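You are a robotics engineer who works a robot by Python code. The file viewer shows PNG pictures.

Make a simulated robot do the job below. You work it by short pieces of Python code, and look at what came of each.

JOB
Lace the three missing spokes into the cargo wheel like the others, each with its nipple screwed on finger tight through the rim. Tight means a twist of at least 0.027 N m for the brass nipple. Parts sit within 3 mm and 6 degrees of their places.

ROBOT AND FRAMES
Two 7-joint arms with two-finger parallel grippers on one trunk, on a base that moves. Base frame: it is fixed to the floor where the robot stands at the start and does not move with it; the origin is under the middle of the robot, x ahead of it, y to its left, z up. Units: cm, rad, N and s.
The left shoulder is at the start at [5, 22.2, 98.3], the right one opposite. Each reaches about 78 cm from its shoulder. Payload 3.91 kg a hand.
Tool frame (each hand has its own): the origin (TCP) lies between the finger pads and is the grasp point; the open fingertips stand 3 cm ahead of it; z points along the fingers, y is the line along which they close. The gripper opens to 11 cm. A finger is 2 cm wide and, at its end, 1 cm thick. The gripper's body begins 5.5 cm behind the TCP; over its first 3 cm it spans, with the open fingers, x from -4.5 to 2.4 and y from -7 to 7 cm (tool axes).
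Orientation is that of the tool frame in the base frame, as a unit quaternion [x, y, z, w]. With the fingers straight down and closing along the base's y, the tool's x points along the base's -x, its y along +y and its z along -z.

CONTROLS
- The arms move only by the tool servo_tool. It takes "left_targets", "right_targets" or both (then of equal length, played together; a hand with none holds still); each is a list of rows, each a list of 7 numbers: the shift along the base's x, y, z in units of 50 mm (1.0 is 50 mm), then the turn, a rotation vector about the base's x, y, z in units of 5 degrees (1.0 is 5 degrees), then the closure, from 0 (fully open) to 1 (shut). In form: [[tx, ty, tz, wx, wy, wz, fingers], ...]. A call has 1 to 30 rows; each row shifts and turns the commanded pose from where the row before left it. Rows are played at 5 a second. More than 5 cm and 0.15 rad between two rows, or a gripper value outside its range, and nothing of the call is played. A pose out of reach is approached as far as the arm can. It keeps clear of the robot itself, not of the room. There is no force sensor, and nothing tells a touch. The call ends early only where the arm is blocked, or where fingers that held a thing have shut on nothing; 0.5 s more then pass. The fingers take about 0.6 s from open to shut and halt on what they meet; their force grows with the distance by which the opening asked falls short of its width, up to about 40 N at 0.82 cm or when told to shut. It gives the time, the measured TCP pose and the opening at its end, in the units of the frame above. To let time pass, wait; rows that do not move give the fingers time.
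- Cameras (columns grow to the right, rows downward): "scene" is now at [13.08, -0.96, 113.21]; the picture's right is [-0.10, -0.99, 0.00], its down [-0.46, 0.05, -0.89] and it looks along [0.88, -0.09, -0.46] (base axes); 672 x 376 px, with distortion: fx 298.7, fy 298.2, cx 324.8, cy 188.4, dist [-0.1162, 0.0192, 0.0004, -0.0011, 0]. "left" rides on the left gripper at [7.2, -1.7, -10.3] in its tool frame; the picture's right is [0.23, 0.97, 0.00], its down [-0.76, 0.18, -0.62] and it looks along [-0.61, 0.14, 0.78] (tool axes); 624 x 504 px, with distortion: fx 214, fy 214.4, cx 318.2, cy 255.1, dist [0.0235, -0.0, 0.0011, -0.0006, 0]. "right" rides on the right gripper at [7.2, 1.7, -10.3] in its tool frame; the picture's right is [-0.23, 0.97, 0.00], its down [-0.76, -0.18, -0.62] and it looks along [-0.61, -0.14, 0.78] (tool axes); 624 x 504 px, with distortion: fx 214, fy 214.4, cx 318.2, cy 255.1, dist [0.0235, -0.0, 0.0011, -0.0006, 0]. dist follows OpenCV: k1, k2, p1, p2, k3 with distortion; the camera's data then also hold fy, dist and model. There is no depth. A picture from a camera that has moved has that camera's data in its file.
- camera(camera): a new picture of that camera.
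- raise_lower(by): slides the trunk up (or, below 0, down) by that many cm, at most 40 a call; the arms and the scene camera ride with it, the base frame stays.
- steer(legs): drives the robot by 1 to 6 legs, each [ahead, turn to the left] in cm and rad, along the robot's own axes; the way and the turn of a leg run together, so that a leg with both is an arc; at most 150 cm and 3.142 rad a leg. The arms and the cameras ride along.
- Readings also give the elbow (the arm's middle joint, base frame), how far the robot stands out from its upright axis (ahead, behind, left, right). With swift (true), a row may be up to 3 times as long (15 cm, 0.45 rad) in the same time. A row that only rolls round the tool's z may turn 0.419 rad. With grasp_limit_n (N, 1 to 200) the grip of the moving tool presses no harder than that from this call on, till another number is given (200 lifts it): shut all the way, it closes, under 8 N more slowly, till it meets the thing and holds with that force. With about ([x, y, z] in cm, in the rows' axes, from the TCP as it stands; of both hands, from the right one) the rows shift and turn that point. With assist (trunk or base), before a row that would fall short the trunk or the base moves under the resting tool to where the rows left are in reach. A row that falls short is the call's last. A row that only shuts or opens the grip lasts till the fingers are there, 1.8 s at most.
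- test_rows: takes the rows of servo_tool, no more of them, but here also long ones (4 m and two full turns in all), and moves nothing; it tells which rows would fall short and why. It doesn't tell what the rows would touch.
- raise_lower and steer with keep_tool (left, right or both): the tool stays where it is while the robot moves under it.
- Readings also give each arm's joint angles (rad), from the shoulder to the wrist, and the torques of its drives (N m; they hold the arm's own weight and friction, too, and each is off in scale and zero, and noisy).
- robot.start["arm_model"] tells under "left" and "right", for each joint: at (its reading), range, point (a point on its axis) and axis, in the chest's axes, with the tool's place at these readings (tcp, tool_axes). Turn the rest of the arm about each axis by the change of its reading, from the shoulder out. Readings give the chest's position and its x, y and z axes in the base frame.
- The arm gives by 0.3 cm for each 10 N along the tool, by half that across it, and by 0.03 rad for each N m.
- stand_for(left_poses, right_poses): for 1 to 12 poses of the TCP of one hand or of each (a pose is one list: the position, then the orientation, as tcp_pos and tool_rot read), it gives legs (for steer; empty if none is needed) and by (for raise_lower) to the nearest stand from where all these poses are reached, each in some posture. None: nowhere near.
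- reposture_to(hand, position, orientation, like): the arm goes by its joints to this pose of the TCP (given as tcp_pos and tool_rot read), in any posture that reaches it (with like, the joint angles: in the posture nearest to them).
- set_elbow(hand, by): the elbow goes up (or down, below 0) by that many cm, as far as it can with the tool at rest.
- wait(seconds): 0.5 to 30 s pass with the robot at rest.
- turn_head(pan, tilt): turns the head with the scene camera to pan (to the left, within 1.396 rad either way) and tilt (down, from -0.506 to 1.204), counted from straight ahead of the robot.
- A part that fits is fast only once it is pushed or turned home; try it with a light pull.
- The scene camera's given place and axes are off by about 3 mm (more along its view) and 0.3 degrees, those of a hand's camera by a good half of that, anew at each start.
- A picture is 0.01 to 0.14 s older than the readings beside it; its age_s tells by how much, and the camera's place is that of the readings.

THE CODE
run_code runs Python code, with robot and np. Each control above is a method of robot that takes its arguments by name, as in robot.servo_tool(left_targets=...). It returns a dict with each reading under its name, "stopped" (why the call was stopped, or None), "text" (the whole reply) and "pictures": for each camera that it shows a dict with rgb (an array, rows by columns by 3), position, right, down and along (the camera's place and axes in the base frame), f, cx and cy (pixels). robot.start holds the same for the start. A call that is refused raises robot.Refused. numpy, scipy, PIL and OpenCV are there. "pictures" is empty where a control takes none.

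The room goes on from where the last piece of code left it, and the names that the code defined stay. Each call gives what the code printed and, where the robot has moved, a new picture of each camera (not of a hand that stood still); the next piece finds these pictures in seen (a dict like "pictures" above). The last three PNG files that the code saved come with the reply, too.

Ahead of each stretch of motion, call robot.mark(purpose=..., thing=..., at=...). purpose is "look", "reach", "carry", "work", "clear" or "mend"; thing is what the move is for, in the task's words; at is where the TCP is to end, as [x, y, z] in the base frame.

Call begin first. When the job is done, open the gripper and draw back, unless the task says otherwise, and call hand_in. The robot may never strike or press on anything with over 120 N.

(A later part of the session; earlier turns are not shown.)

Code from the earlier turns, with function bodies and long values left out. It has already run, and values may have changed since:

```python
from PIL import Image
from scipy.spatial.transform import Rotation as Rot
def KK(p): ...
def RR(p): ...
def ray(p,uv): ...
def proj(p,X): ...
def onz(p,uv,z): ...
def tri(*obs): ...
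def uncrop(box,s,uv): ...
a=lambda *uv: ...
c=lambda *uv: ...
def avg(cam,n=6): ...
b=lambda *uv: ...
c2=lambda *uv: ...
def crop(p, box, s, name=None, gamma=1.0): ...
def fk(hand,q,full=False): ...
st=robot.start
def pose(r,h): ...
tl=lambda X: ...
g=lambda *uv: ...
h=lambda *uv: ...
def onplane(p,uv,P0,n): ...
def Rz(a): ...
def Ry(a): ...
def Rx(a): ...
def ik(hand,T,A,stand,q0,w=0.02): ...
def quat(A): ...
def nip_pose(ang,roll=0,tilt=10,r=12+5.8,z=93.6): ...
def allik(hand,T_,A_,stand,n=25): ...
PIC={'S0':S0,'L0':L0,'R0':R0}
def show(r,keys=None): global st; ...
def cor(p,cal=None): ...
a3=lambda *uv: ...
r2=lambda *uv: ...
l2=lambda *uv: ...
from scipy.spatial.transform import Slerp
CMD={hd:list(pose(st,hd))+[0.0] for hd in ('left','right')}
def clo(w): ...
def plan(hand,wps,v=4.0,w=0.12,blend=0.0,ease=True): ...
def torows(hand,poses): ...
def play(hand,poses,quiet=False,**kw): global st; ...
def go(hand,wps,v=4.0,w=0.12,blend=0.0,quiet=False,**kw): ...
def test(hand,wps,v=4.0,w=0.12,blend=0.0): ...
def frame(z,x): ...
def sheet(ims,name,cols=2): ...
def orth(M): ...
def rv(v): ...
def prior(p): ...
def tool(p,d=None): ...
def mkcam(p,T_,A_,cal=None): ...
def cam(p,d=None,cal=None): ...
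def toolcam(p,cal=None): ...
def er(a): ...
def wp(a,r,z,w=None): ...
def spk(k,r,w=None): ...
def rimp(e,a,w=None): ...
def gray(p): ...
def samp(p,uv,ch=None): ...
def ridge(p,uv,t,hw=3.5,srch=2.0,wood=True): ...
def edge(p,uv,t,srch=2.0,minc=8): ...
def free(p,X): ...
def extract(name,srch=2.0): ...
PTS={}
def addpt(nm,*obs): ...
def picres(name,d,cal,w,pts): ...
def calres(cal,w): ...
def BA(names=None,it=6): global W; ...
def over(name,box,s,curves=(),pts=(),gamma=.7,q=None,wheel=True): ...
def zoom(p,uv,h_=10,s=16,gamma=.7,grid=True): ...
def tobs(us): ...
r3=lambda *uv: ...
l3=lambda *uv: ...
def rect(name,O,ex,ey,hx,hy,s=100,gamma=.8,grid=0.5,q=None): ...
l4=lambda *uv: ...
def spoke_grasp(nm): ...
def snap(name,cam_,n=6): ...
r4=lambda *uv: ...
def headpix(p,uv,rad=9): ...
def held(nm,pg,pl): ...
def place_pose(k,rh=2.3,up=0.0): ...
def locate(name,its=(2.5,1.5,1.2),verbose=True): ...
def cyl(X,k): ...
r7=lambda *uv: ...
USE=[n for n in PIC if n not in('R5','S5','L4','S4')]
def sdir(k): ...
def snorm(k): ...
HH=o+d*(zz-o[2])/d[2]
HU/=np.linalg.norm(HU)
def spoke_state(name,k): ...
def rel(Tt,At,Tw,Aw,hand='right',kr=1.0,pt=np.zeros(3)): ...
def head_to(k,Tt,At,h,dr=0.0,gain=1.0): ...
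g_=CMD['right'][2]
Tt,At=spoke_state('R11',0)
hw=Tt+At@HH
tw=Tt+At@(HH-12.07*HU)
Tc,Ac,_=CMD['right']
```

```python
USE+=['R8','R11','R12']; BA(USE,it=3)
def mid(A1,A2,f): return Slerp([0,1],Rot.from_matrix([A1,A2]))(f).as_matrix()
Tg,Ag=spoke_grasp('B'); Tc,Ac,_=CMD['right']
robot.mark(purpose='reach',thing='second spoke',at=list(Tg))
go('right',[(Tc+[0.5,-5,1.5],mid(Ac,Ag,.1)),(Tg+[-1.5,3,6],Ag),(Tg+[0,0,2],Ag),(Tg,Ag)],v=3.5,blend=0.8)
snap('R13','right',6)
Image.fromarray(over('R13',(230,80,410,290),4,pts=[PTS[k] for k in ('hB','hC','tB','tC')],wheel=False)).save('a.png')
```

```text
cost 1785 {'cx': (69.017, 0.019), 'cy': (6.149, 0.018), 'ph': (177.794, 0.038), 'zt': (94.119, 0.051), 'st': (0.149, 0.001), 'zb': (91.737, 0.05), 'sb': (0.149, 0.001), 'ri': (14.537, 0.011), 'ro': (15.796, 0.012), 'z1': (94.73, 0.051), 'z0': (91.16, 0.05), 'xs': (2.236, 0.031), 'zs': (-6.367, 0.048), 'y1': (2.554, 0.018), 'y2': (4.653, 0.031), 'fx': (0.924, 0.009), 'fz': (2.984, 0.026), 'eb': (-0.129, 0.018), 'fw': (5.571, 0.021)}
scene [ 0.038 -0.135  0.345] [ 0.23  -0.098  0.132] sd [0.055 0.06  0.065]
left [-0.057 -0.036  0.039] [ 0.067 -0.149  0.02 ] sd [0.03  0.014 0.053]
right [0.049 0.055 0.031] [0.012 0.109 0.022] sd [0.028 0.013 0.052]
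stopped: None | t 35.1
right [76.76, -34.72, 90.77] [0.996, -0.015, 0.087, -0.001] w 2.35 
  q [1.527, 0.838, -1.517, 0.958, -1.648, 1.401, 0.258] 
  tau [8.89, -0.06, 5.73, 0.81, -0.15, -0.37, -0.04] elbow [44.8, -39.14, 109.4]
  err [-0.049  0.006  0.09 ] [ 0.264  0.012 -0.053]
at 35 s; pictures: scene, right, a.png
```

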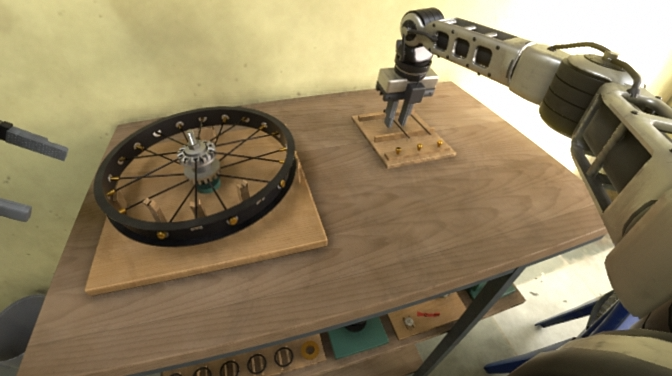

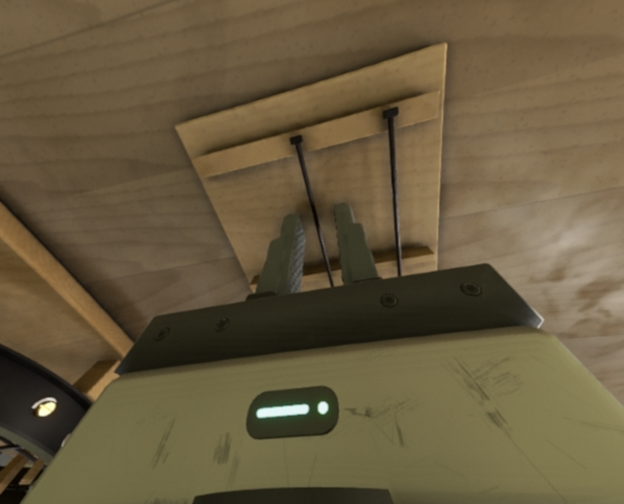

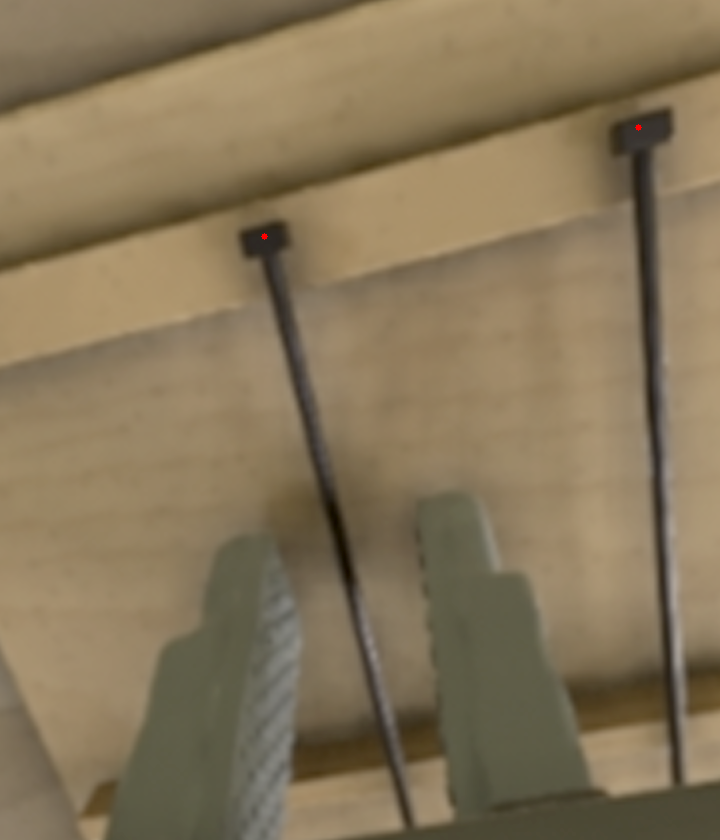

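```python
HU_A=HU.copy()
go('right',[(Tg,Ag,1.0)],quiet=True); print(st['right_grip_width'])
snap('R14','right',6)
HH,HU=held('B','R14','R14'); HU=HU_A.copy()
K=18
Tp,Ap=place_pose(K,2.36,up=2.0)
robot.mark(purpose='carry',thing='second spoke',at=list(place_pose(K)[0]))
wps=[(Tg+[0,0,3.5],Ag),([68,-18,101.5],mid(Ag,Ap,.3)),([60.5,3,102],mid(Ag,Ap,.7)),(Tp+[-0.3,-0.5,2.5],Ap),(Tp,Ap)]
ps=plan('right',wps,3.5,.12,1); tr=robot.test_rows(right_targets=torows('right',ps))['text']; print(tr)
if 'every row' in tr:
    play('right',ps)
    snap('R15','right',8); snap('L9','left',6); snap('S6','scene',8)
    Tt,At=spoke_state('R15',K); locate('L9'); locate('S6')
    hw=Tt+At@HH; tw=Tt+At@(HH-12.07*HU); pp=[hw,tw,(hw+3*tw)/4,(3*hw+tw)/4]
    sheet([over('R15',(255,95,345,185),8,pts=pp,wheel=False),over('L9',(255,35,405,185),4.8,pts=pp,wheel=False,gamma=.6),over('S6',(110,130,220,240),6.5,pts=pp,wheel=False,gamma=.6)],'a.png')
```

```text
0.15
head by grasp pose [ 5.185 -0.067  3.214] by picture [5.126 0.005 3.214] dir [ 0.986 -0.001  0.165] pix [297.309 139.826] [297.33  139.821]
lateral fit [-0.015  0.032]
every row is in reach
stopped: None | t 39.9
right [62.48, 11.29, 98.36] [0.933, -0.321, 0.154, 0.052] w 0.15 
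  q [1.742, -0.101, -1.602, 1.155, -1.691, 1.735, 1.997] 
  tau [8.91, 0.47, 5.91, -0.37, -0.37, 0.13, 0.0] elbow [49.87, -12.84, 115.28]
  err [-0.062  0.038 -0.008] [ 0.024 -0.14   0.251]
R15 93 43 d [ 0.014  0.031 -0.01 ] [-0.024  0.046  0.063] rms 0.6
head [2.311 0.003 1.964] off pocket axis -0.336 tip [14.248  0.065  1.959]  tool-cmd [ 0.018 -0.056 -0.031] [-0.034 -0.006  0.294]
L9 80 58 d [-0.041 -0.014  0.028] [ 0.034  0.022 -0.031] rms 0.91
S6 84 99 d [ 0.016 -0.033 -0.033] [ 0.01  -0.014  0.013] rms 0.93
at 40 s; pictures: scene, right, a.png
```

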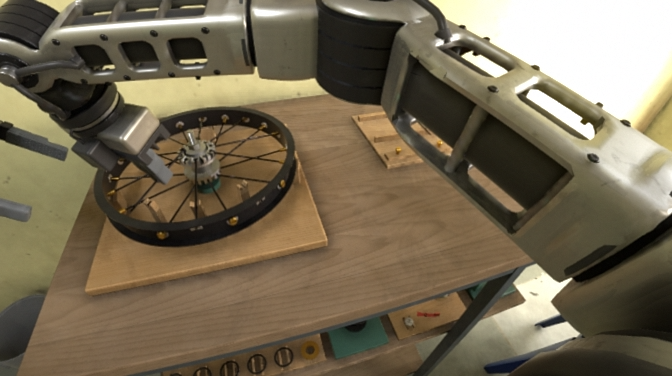

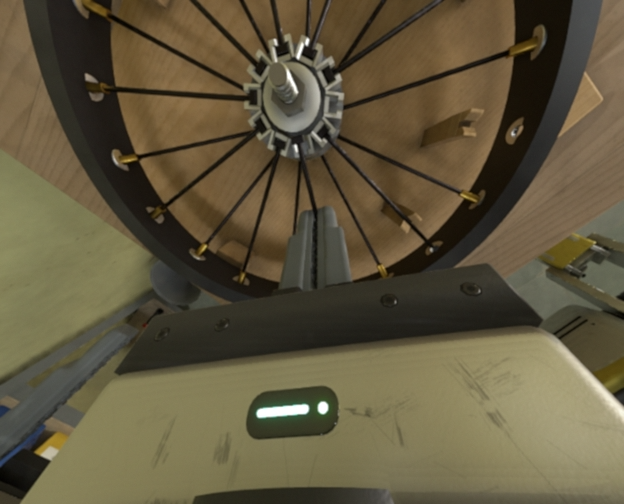

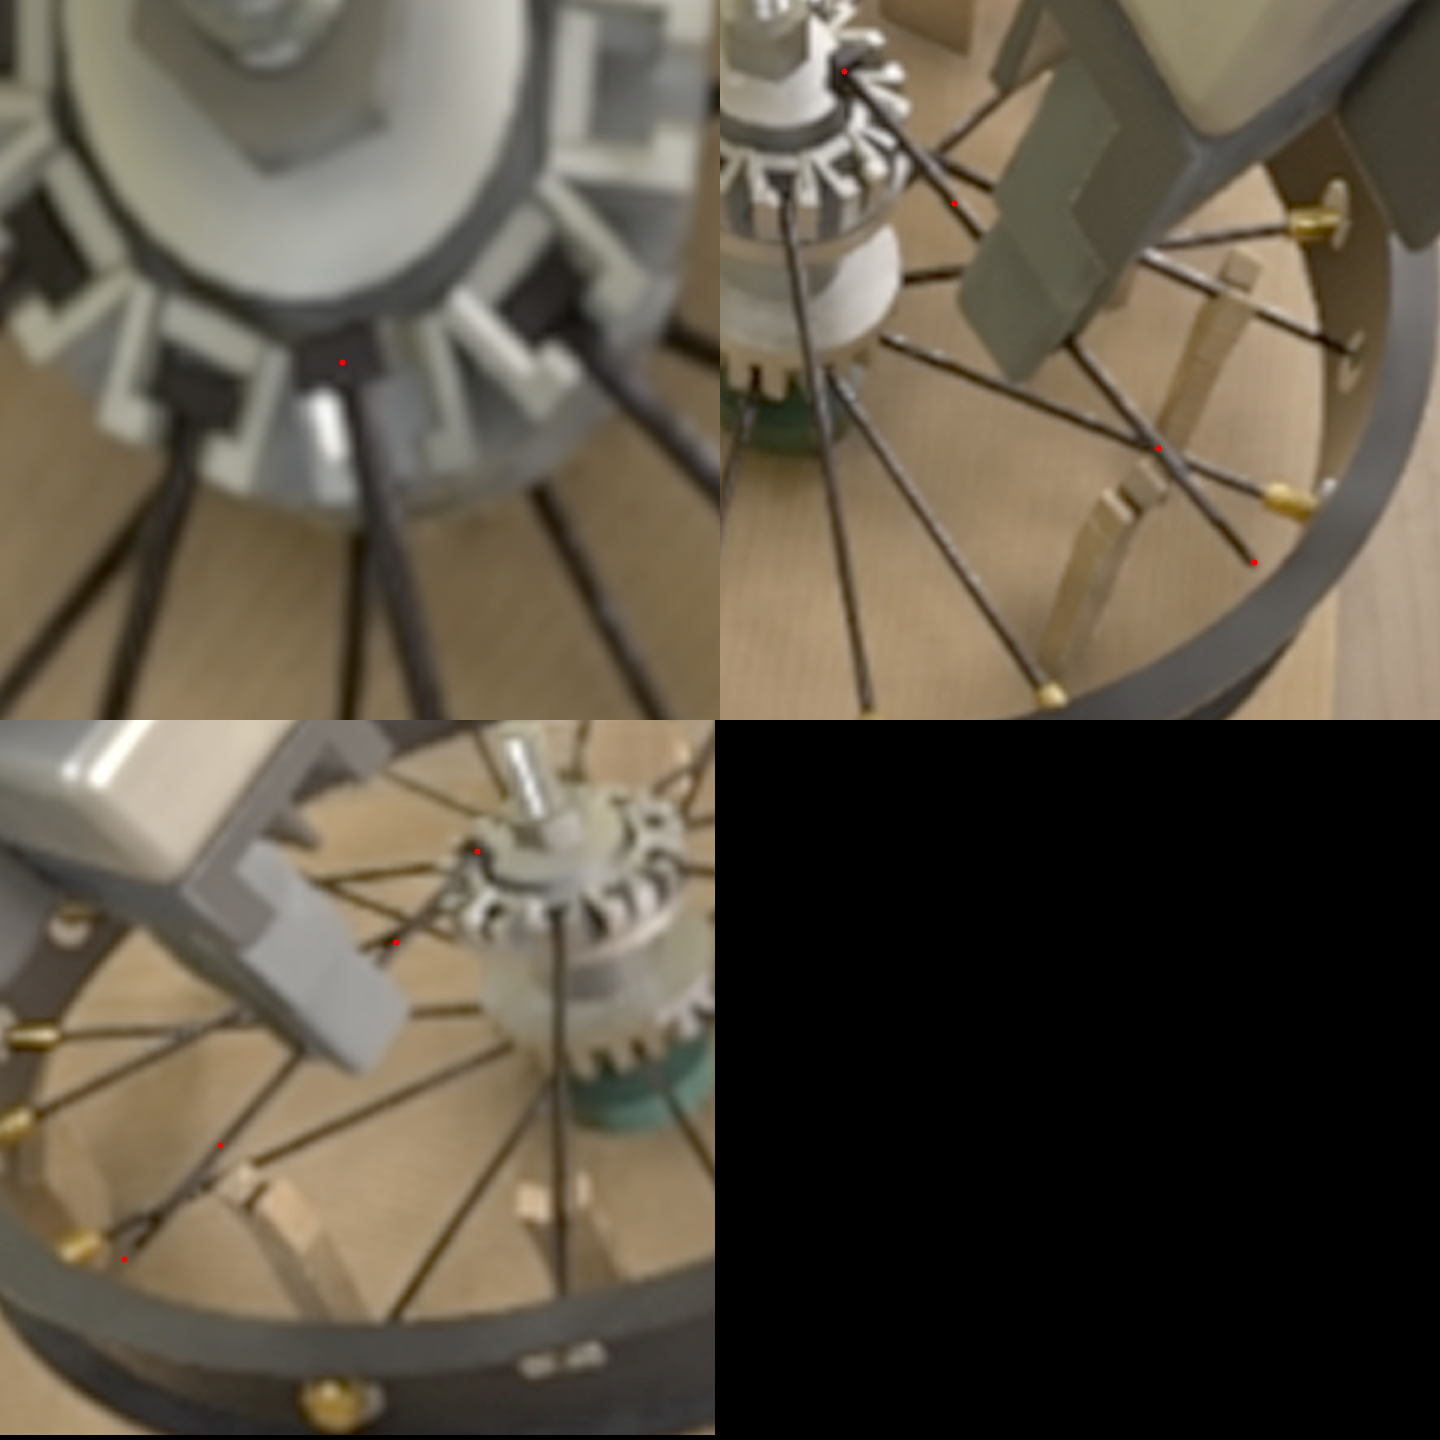

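```python
play('right',[(*head_to(K,Tt,At,h_,dr),1.0) for h_,dr in ((1.7,-.27),(1.3,-.17),(1.0,-.06),(0.82,-0.01))])
snap('R16','right',8)
Tt,At=spoke_state('R16',K)
crop(PIC['R16'],(255,95,345,185),9,'a.png',.7);
```

```text
stopped: None | t 41.1
right [62.45, 11.36, 97.18] [0.933, -0.321, 0.154, 0.052] w 0.15 
  q [1.723, -0.105, -1.616, 1.159, -1.702, 1.717, 2.009] 
  tau [8.95, 0.08, 6.46, -1.29, -0.28, 0.15, -0.09] elbow [49.76, -12.66, 114.59]
  err [ 0.031  0.007 -0.02 ] [ 0.024 -0.14   0.251]
R16 93 38 d [ 0.034  0.127 -0.009] [0.048 0.035 0.072] rms 0.68
head [ 2.521 -0.084  0.801] off pocket axis 0.044 tip [14.458 -0.027  0.791]  tool-cmd [ 0.03   0.043 -0.06 ] [-0.02  -0.042  0.275]
at 41 s; pictures: scene, right, a.png
```

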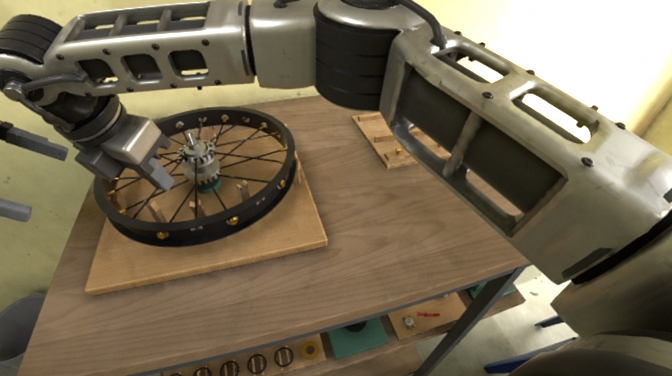

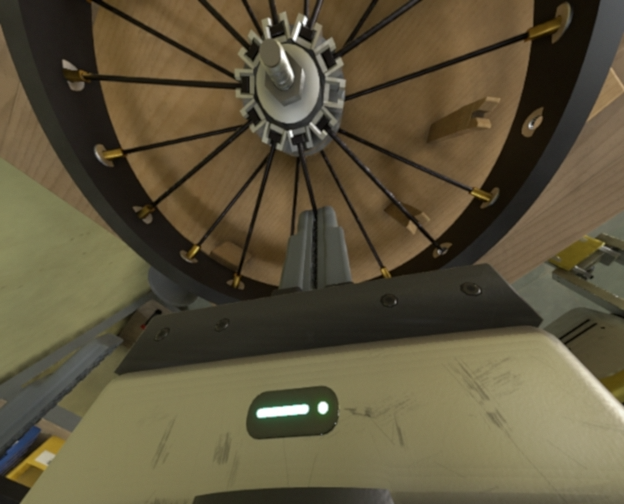

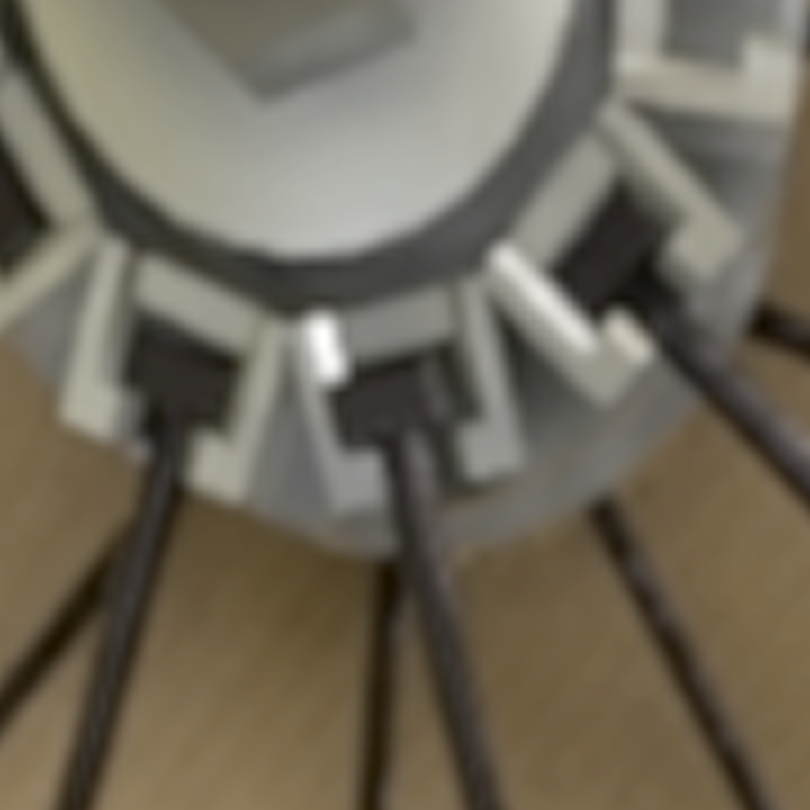

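```python
play('right',[(*head_to(K,Tt,At,h_,0.015),1.0) for h_ in (0.75,0.6,0.45,0.35)])
snap('R17','right',8)
Tt,At=spoke_state('R17',K); snap('L10','left',6); locate('L10')
hw=Tt+At@HH; tw=Tt+At@(HH-12.07*HU); pp=[hw,tw,(hw+6*tw)/7,(3*hw+tw)/4]
sheet([over('R17',(255,95,345,185),8,pts=pp,wheel=False),over('L10',(255,35,405,185),4.8,pts=pp,wheel=False,gamma=.6)],'a.png')
```

```text
stopped: None | t 42.2
right [62.46, 11.27, 96.8] [0.933, -0.321, 0.153, 0.052] w 0.15 
  q [1.716, -0.099, -1.62, 1.166, -1.707, 1.712, 2.011] 
  tau [8.94, 0.46, 5.87, -0.25, -0.45, 0.1, -0.01] elbow [49.93, -12.97, 114.32]
  err [0.018 0.042 0.037] [ 0.061 -0.034  0.245]
R17 90 36 d [ 0.033 -0.011 -0.044] [-0.005  0.034  0.05 ] rms 0.73
head [ 2.376 -0.002  0.391] off pocket axis -0.041 tip [14.315  0.06   0.396]  tool-cmd [ 0.071  0.012 -0.005] [-0.008  0.036  0.29 ]
L10 82 53 d [-0.042 -0.01   0.027] [ 0.008  0.033 -0.043] rms 0.9
at 42 s; pictures: scene, right, a.png
```

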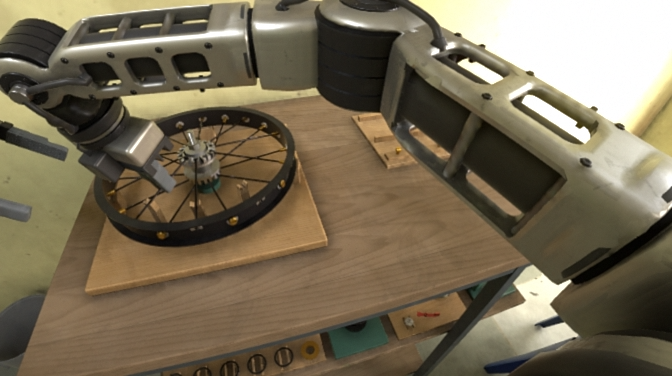

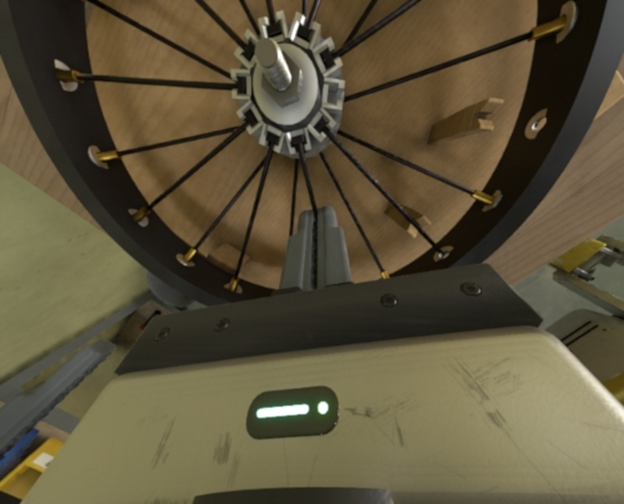

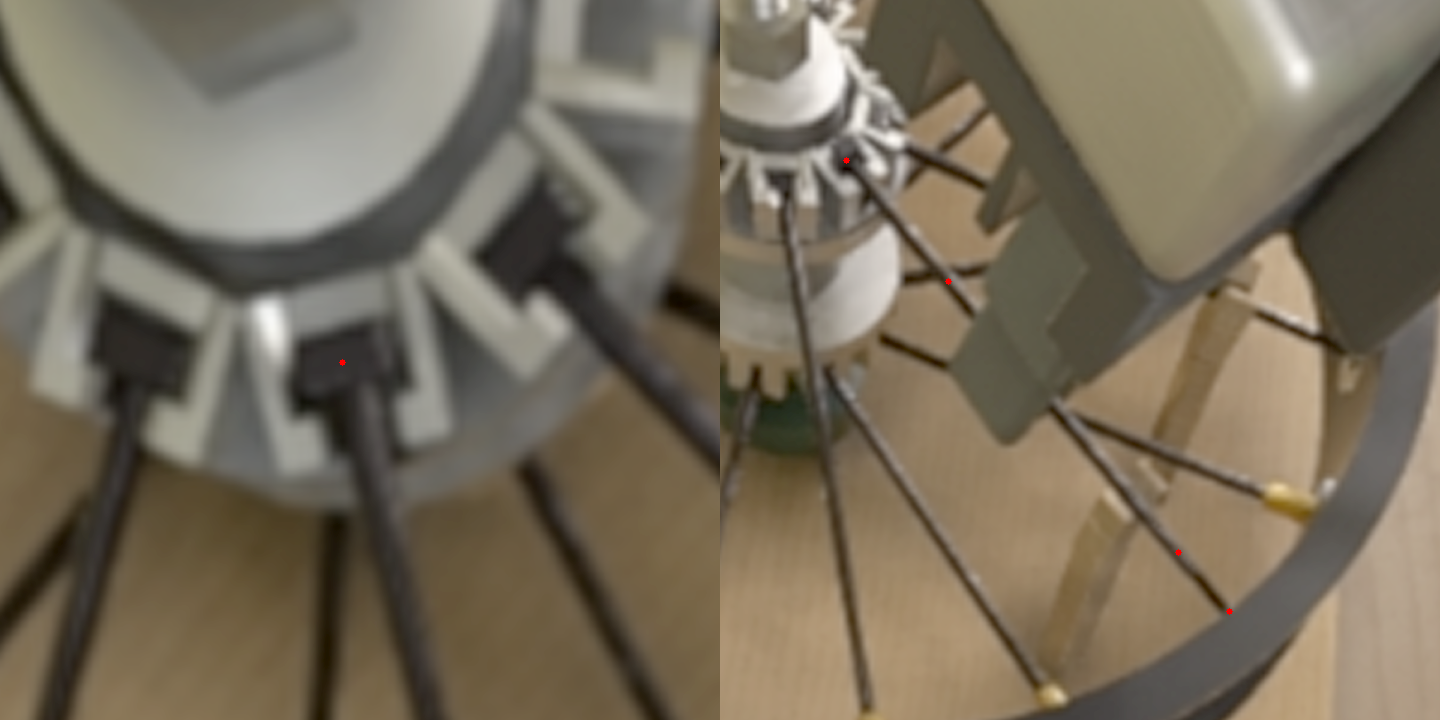

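```python
play('right',[(*head_to(K,Tt,At,h_),1.0) for h_ in (0.3,0.15,0.02)])
snap('R18','right',8)
Tt,At=spoke_state('R18',K); ch=cyl(Tt+At@HH,K)
if ch[2]<0.1:
    Tc,Ac,_=CMD['right']
    robot.mark(purpose='clear',thing='second spoke',at=list(Tc+[0,0,3.5]))
    go('right',[(Tc,Ac,clo(2.4))],quiet=True)
    go('right',[(Tc+[0,0,3.5],Ac)],v=2)
    snap('R19','right',8); snap('L11','left',8); locate('R19'); locate('L11')
    pp=[spk(k,r_) for r_ in (2.37,5,8,11,14.3) for k in (0,18)]
    sheet([over('R19',(230,90,390,290),4.5,pts=pp,wheel=False),over('L11',(255,35,405,185),4.8,pts=pp,wheel=False,gamma=.6)],'a.png')
```

```text
stopped: None | t 43.1
right [62.38, 11.34, 96.37] [0.933, -0.321, 0.153, 0.052] w 0.15 
  q [1.71, -0.099, -1.625, 1.168, -1.71, 1.707, 2.014] 
  tau [8.33, 0.29, 5.88, -0.45, -0.19, 0.09, -0.05] elbow [49.77, -13.06, 114.49]
  err [-0.071  0.122 -0.024] [ 0.061 -0.034  0.245]
R18 84 36 d [ 0.09  -0.029 -0.037] [0.016 0.048 0.015] rms 0.64
head [ 2.374 -0.006  0.046] off pocket axis 0.007 tip [14.314  0.056  0.052]  tool-cmd [0.065 0.023 0.02 ] [0.009 0.03  0.295]
stopped: None | t 44.8
right [62.55, 11.34, 99.96] [0.933, -0.321, 0.153, 0.052] w 2.37 
  q [1.77, -0.105, -1.585, 1.14, -1.674, 1.758, 1.984] 
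  tau [9.14, -0.08, 6.1, -1.2, -0.32, 0.23, -0.06] elbow [49.53, -12.62, 116.06]
  err [0.099 0.122 0.066] [ 0.061 -0.034  0.245]
R19 100 44 d [-0.045  0.01  -0.037] [-0.015  0.041 -0.01 ] rms 0.62
L11 86 64 d [-0.045 -0.011  0.029] [ 0.021  0.027 -0.034] rms 0.94
at 45 s; pictures: scene, right, a.png
```

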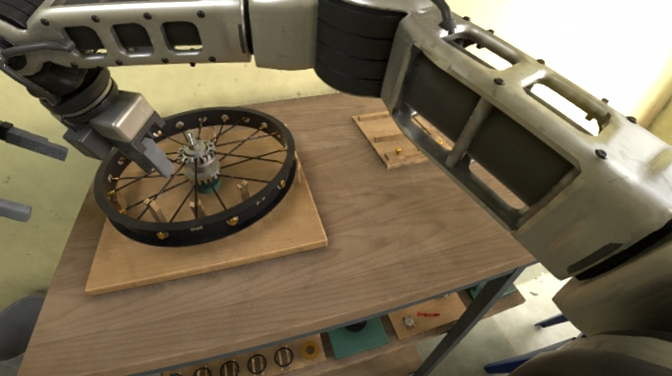

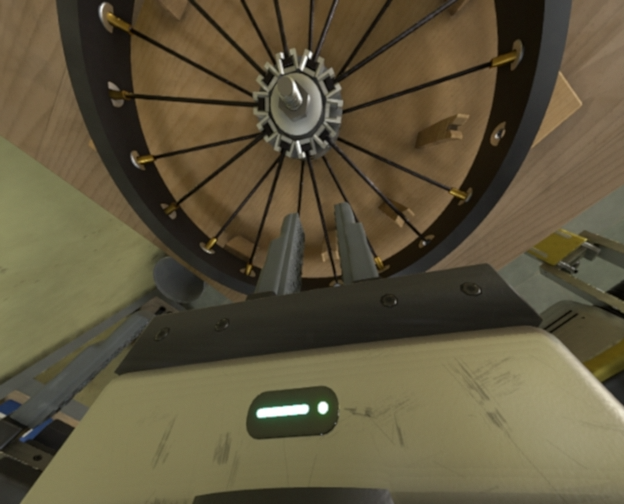

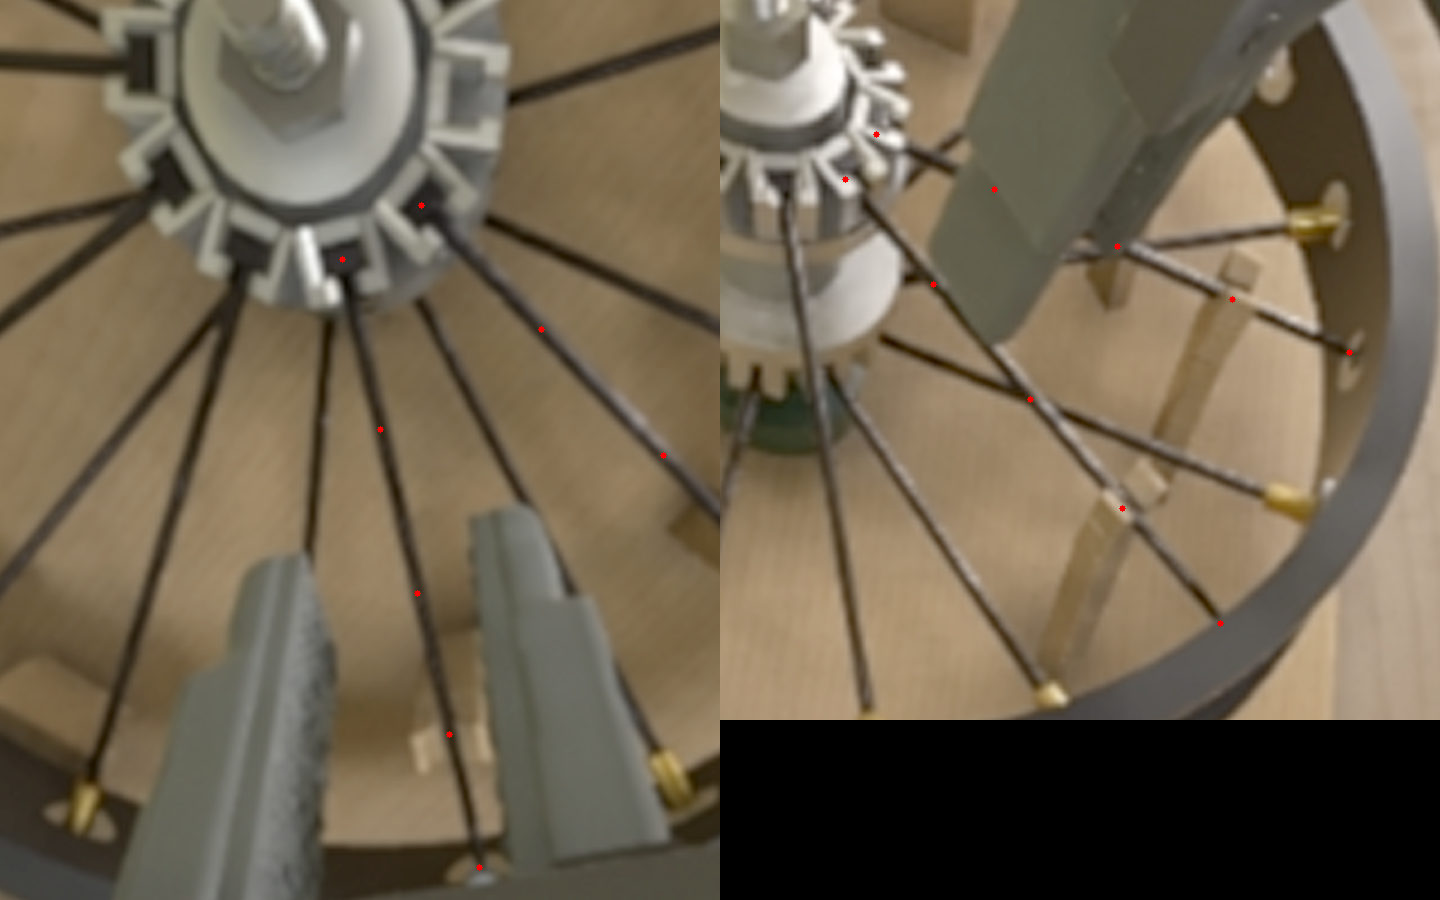

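```python
addpt('hC',('R13',uncrop((230,80),4,(642,132)))); addpt('hB',('R13',uncrop((230,80),4,(265,240))))
USE+=['R13','R15','R18','R19']; BA(USE,it=3)
Tg,Ag=spoke_grasp('C'); Tc,Ac,_=CMD['right']
robot.mark(purpose='reach',thing='third spoke',at=list(Tg))
wps=[([61.5,5,102],mid(Ac,Ag,.2)),([64,-8,102],mid(Ac,Ag,.5)),(Tg+[-2.5,3,6],Ag),(Tg+[0,0,2],Ag),(Tg,Ag)]
ps=plan('right',wps,3.5,.12,.8); tr=robot.test_rows(right_targets=torows('right',ps))['text']; print(tr)
if 'every row' in tr:
    play('right',ps)
    snap('R20','right',6)
    Image.fromarray(over('R20',(230,80,410,290),4,pts=[PTS[k] for k in ('hC','tC')],wheel=False)).save('a.png')
```

```text
cost 1948 {'cx': (69.011, 0.017), 'cy': (6.146, 0.016), 'ph': (177.788, 0.036), 'zt': (94.127, 0.05), 'st': (0.149, 0.001), 'zb': (91.748, 0.049), 'sb': (0.148, 0.001), 'ri': (14.538, 0.01), 'ro': (15.794, 0.011), 'z1': (94.741, 0.049), 'z0': (91.169, 0.049), 'xs': (2.244, 0.03), 'zs': (-6.371, 0.047), 'y1': (2.552, 0.017), 'y2': (4.649, 0.029), 'fx': (0.925, 0.008), 'fz': (2.986, 0.026), 'eb': (-0.129, 0.018), 'fw': (5.573, 0.02)}
scene [ 0.037 -0.138  0.336] [ 0.228 -0.103  0.127] sd [0.054 0.059 0.061]
left [-0.053 -0.034  0.038] [ 0.07  -0.143  0.017] sd [0.028 0.014 0.05 ]
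right [0.054 0.052 0.032] [0.023 0.095 0.019] sd [0.025 0.012 0.05 ]
every row is in reach
stopped: None | t 49.0
right [76.76, -39.9, 90.57] [0.996, -0.016, 0.086, 0.001] w 2.37 
  q [1.538, 0.853, -1.534, 0.81, -1.611, 1.393, 0.094] 
  tau [9.03, -0.14, 4.84, 0.9, -0.16, -0.37, 0.04] elbow [44.74, -39.79, 109.65]
  err [ 0.05  -0.009 -0.066] [ 0.048  0.129 -0.137]
at 49 s; pictures: scene, right, a.png
```

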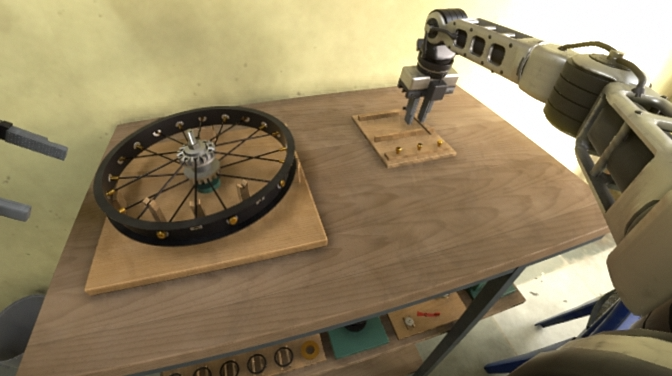

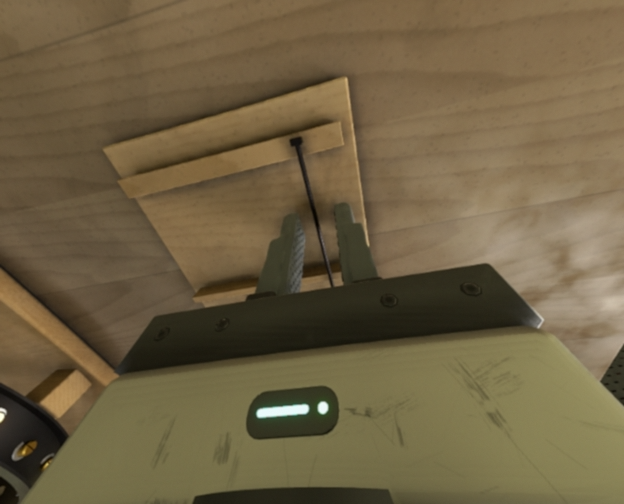

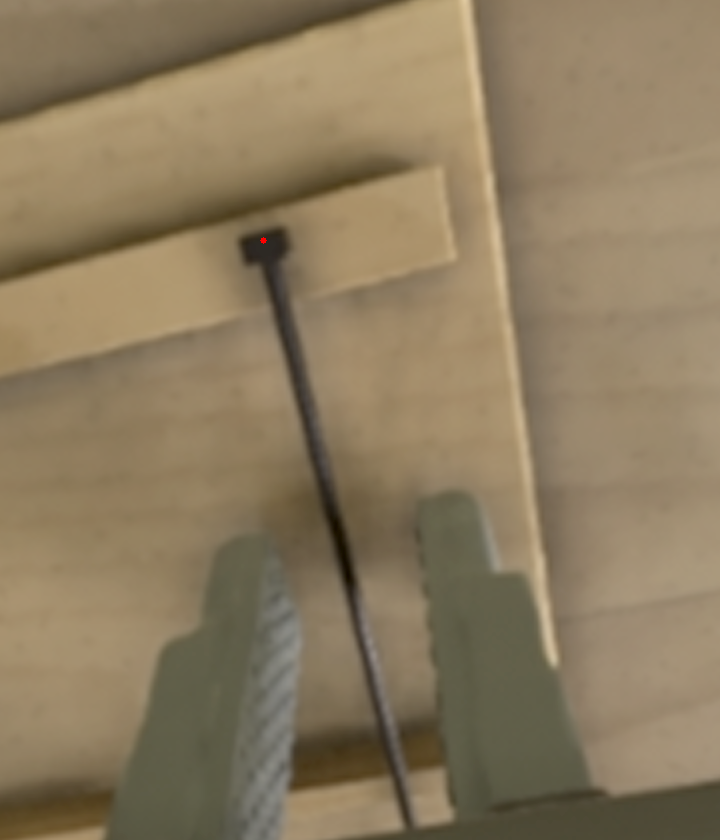

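```python
go('right',[(Tg,Ag,1.0)],quiet=True); print(st['right_grip_width'])
snap('R21','right',6)
HH,HU=held('C','R21','R21'); HU=HU_A.copy()
K=2
Tp,Ap=place_pose(K,2.36,up=2.0)
robot.mark(purpose='carry',thing='third spoke',at=list(place_pose(K)[0]))
wps=[(Tg+[0,0,3.5],Ag),([71,-24,100.5],mid(Ag,Ap,.4)),(Tp+[0,-3,3],Ap),(Tp,Ap)]
ps=plan('right',wps,3.5,.12,1); tr=robot.test_rows(right_targets=torows('right',ps))['text']; print(tr)
if 'every row' in tr:
    play('right',ps)
    snap('R22','right',8); snap('L12','left',6); snap('S7','scene',8)
    Tt,At=spoke_state('R22',K); locate('L12'); locate('S7')
    hw=Tt+At@HH; tw=Tt+At@(HH-12.07*HU); pp=[hw,tw,(hw+3*tw)/4,(3*hw+tw)/4]
    sheet([over('R22',(255,95,345,185),8,pts=pp,wheel=False),over('L12',(265,0,395,130),5.5,pts=pp,wheel=False,gamma=.6),over('S7',(180,120,290,230),6.5,pts=pp,wheel=False,gamma=.6)],'a.png')
```

```text
0.19
head by grasp pose [ 5.211 -0.057  3.156] by picture [ 5.063 -0.017  3.156] dir [ 0.986 -0.002  0.168] pix [297.209 141.383] [297.23  141.406]
lateral fit [-0.016  0.02 ]
every row is in reach
stopped: None | t 53.4
right [62.1, 1.7, 98.16] [0.945, 0.286, 0.155, -0.047] w 0.19 
  q [1.688, 0.464, -1.518, 1.738, -1.684, 1.431, 0.81] 
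  tau [8.6, -0.3, 7.66, -0.14, -0.37, -0.29, 0.04] elbow [50.04, -29.19, 113.38]
  err [-0.133  0.11  -0.181] [ 0.009  0.004 -0.11 ]
R22 94 45 d [ 0.001  0.074 -0.026] [ 0.008 -0.053 -0.041] rms 0.64
head [ 2.356 -0.167  1.878] off pocket axis -0.278 tip [14.293 -0.207  1.871]  tool-cmd [-0.102  0.158 -0.125] [-0.014 -0.048 -0.198]
L12 95 66 d [-0.036 -0.014  0.027] [ 0.024  0.021 -0.051] rms 0.88
S7 58 101 d [ 0.016 -0.02   0.002] [ 0.003  0.014 -0.012] rms 1.07
at 53 s; pictures: scene, right, a.png
```

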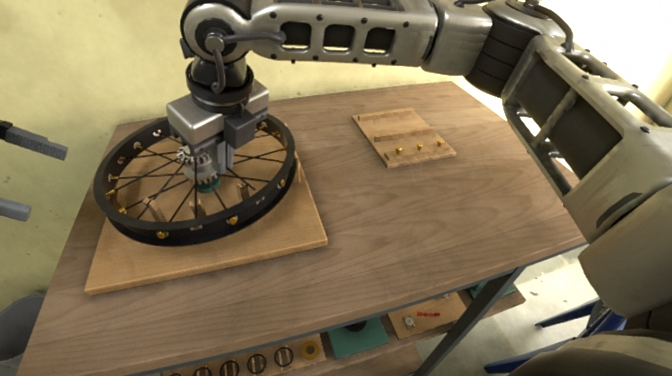

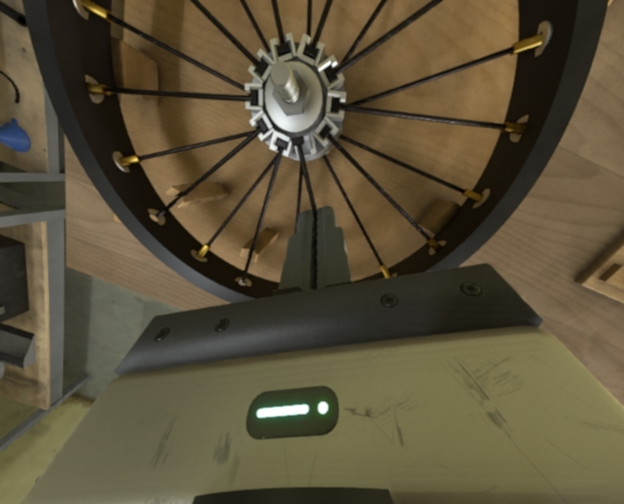

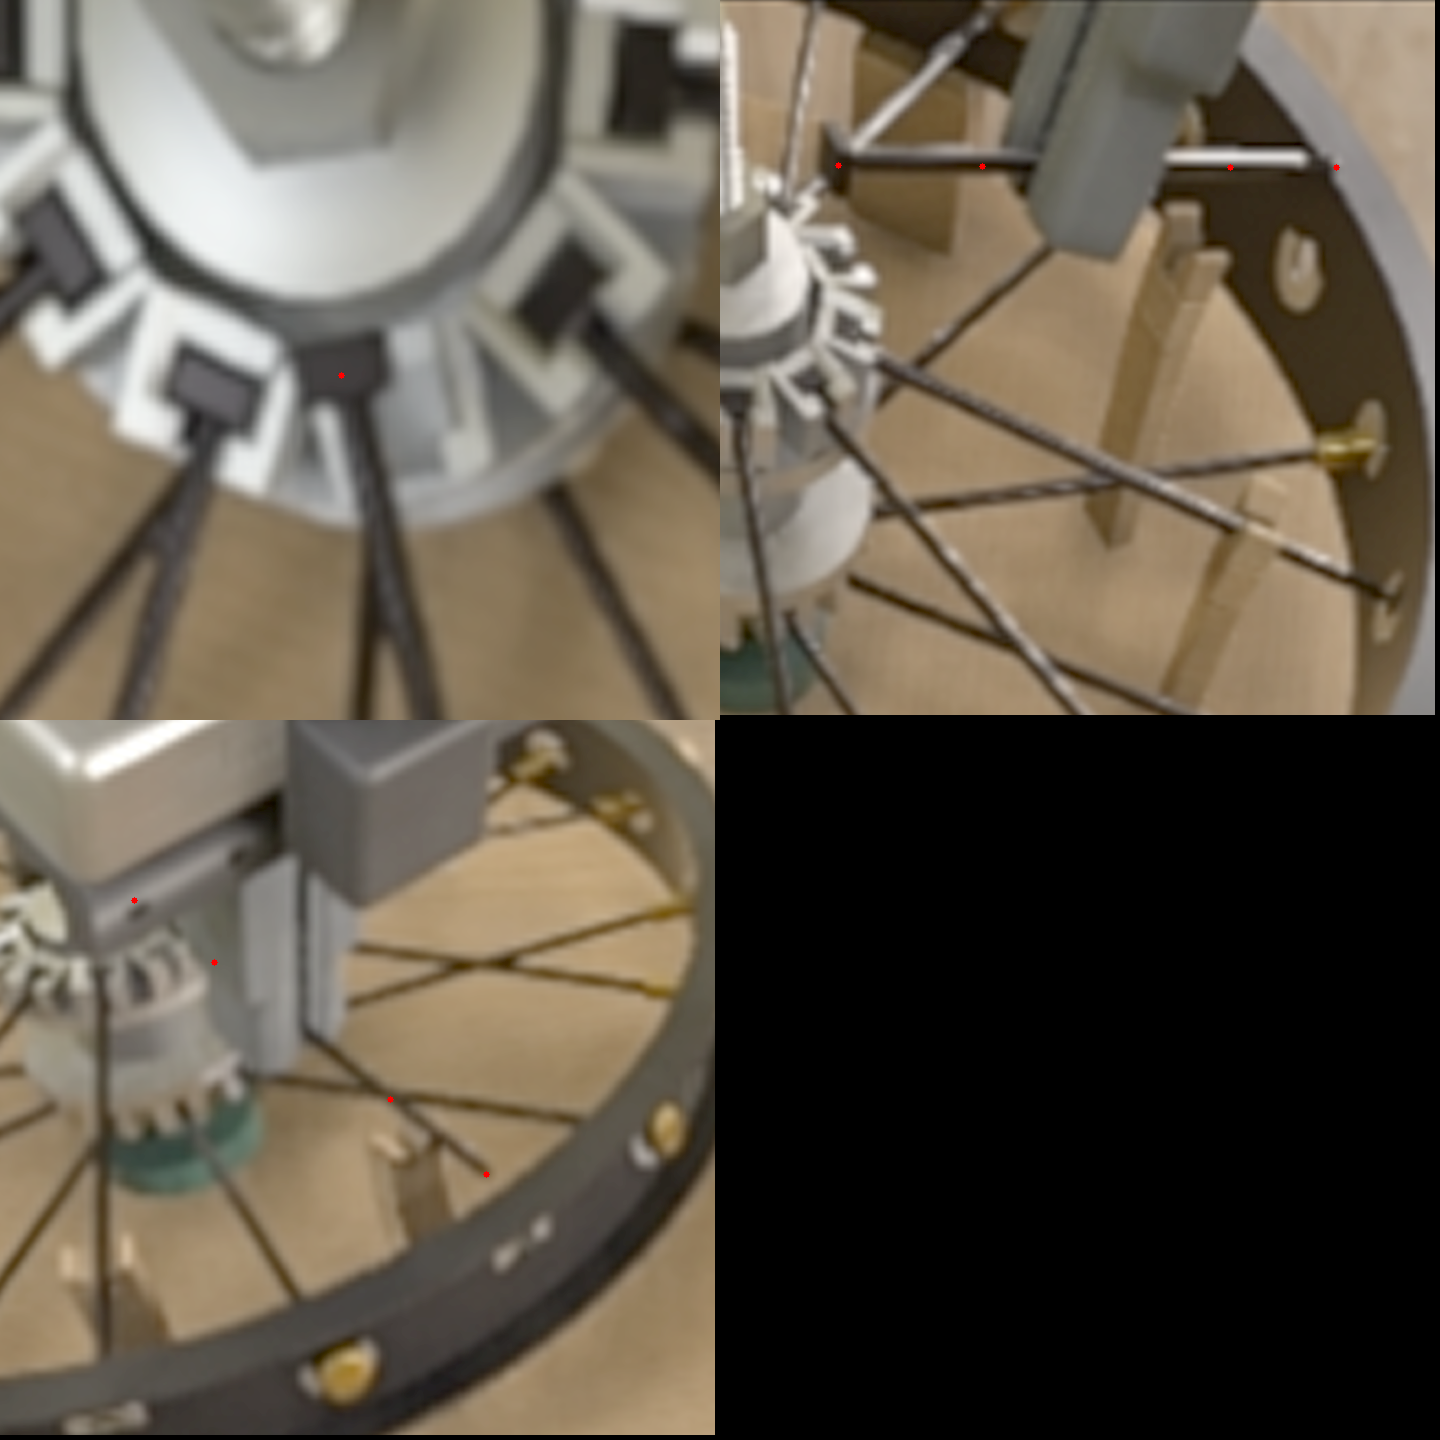

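```python
o,d=ray(toolcam('R22'),(297.3,140.8)); HH=o+d*(3.10-o[2])/d[2]; print(HH)
play('right',[(*head_to(K,Tt,At,h_,dr),1.0) for h_,dr in ((1.7,-.25),(1.3,-.17),(1.0,-.07),(0.82,-0.02))])
snap('R23','right',8)
Tt,At=spoke_state('R23',K)
crop(PIC['R23'],(255,95,345,185),9,'a.png',.7);
```

```text
[5.099 0.004 3.1  ]
stopped: None | t 54.3
right [62.28, 1.5, 97.3] [0.945, 0.286, 0.155, -0.047] w 0.19 
  q [1.669, 0.473, -1.529, 1.744, -1.703, 1.414, 0.806] 
  tau [7.9, -0.2, 7.29, 0.21, -0.41, -0.43, 0.03] elbow [50.02, -29.43, 113.13]
  err [0.064 0.098 0.097] [ 0.009  0.004 -0.11 ]
R23 91 42 d [ 0.002  0.037 -0.007] [-0.002 -0.108 -0.046] rms 0.72
head [2.328 0.141 0.949] off pocket axis -0.171 tip [14.265  0.105  0.942]  tool-cmd [0.087 0.113 0.024] [-0.021 -0.052 -0.179]
at 54 s; pictures: scene, right, a.png
```

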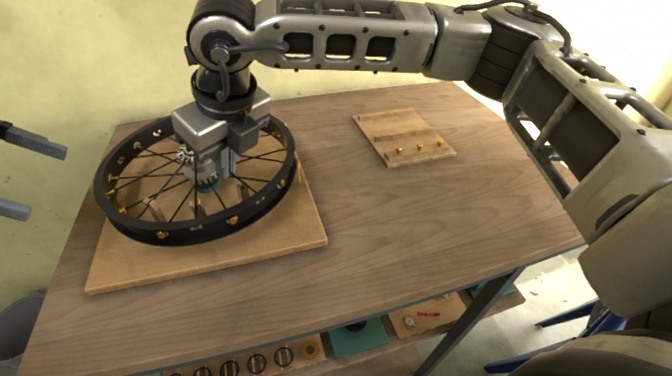

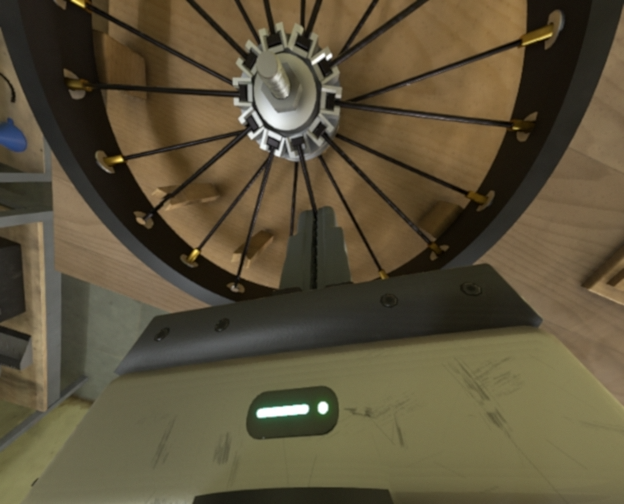

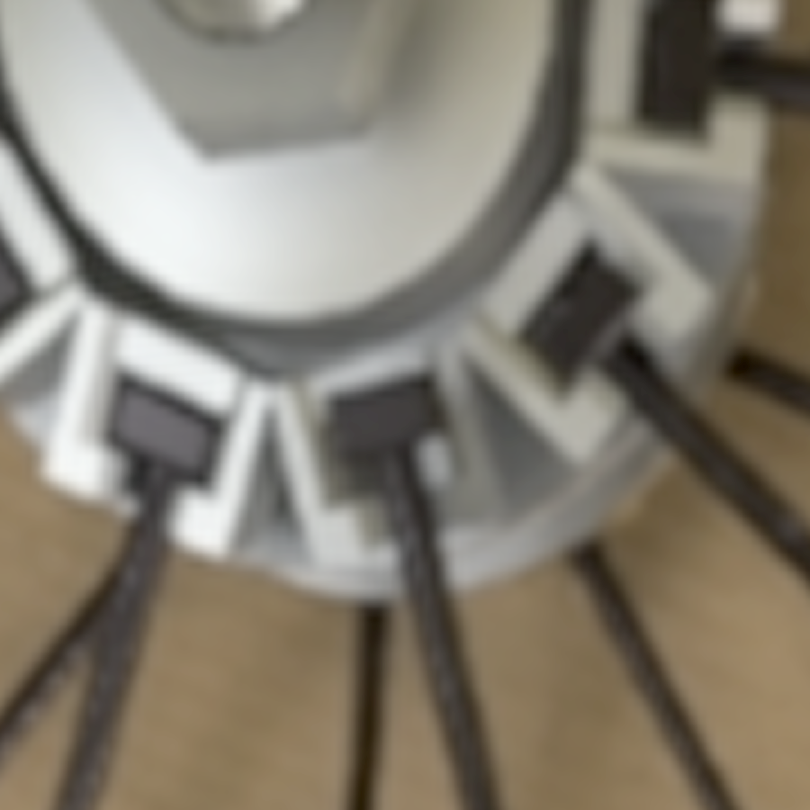

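```python
play('right',[(*head_to(K,Tt,At,h_,-0.01,0.9),1.0) for h_ in (0.85,0.72)])
snap('R24','right',8)
Tt,At=spoke_state('R24',K)
crop(PIC['R24'],(255,95,345,185),9,'a.png',.7);
```

```text
stopped: None | t 54.8
right [62.12, 1.67, 97.0] [0.945, 0.285, 0.155, -0.047] w 0.19 
  q [1.667, 0.473, -1.531, 1.752, -1.709, 1.412, 0.817] 
  tau [8.01, -0.55, 7.31, -0.28, -0.34, -0.38, -0.02] elbow [49.68, -29.71, 113.19]
  err [0.07  0.226 0.02 ] [ 0.027  0.009 -0.218]
R24 89 47 d [-0.031  0.013 -0.009] [ 0.051 -0.07   0.001] rms 0.74
head [ 2.47  -0.027  0.737] off pocket axis 0.003 tip [14.407 -0.073  0.73 ]  tool-cmd [0.038 0.135 0.014] [-0.016 -0.047 -0.228]
at 55 s; pictures: scene, a.png
```

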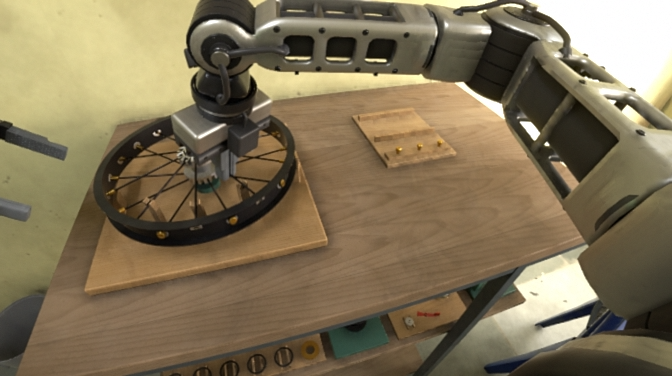

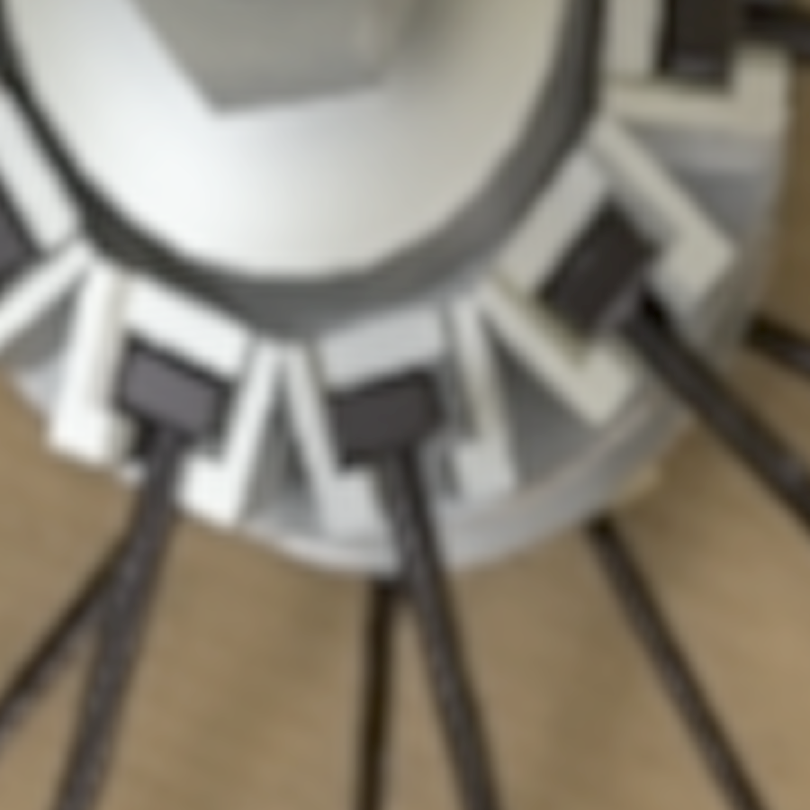

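```python
play('right',[(*head_to(K,Tt,At,h_,0.025),1.0) for h_ in (0.6,0.45,0.3,0.15,0.02)])
snap('R25','right',8)
Tt,At=spoke_state('R25',K); snap('L13','left',6); locate('L13')
hw=Tt+At@HH; tw=Tt+At@(HH-12.07*HU); pp=[hw,tw,(hw+6*tw)/7,(3*hw+tw)/4]
sheet([over('R25',(255,95,345,185),8,pts=pp,wheel=False),over('L13',(265,0,395,130),5.5,pts=pp,wheel=False,gamma=.6)],'a.png')
```

```text
stopped: None | t 56.1
right [62.14, 1.55, 96.36] [0.944, 0.286, 0.156, -0.047] w 0.19 
  q [1.653, 0.476, -1.538, 1.756, -1.721, 1.401, 0.817] 
  tau [7.69, -0.81, 6.73, -0.46, -0.24, -0.16, -0.06] elbow [50.02, -29.85, 112.45]
  err [0.007 0.083 0.085] [ 0.047 -0.122 -0.083]
R25 79 43 d [ 0.001  0.009 -0.013] [-0.022 -0.023 -0.047] rms 0.68
head [2.444 0.044 0.057] off pocket axis 0.076 tip [14.379  0.01   0.035]  tool-cmd [0.018 0.062 0.035] [ 0.026 -0.103 -0.167]
L13 90 66 d [-0.039 -0.014  0.025] [-0.006  0.019 -0.047] rms 0.94
at 56 s; pictures: scene, right, a.png
```

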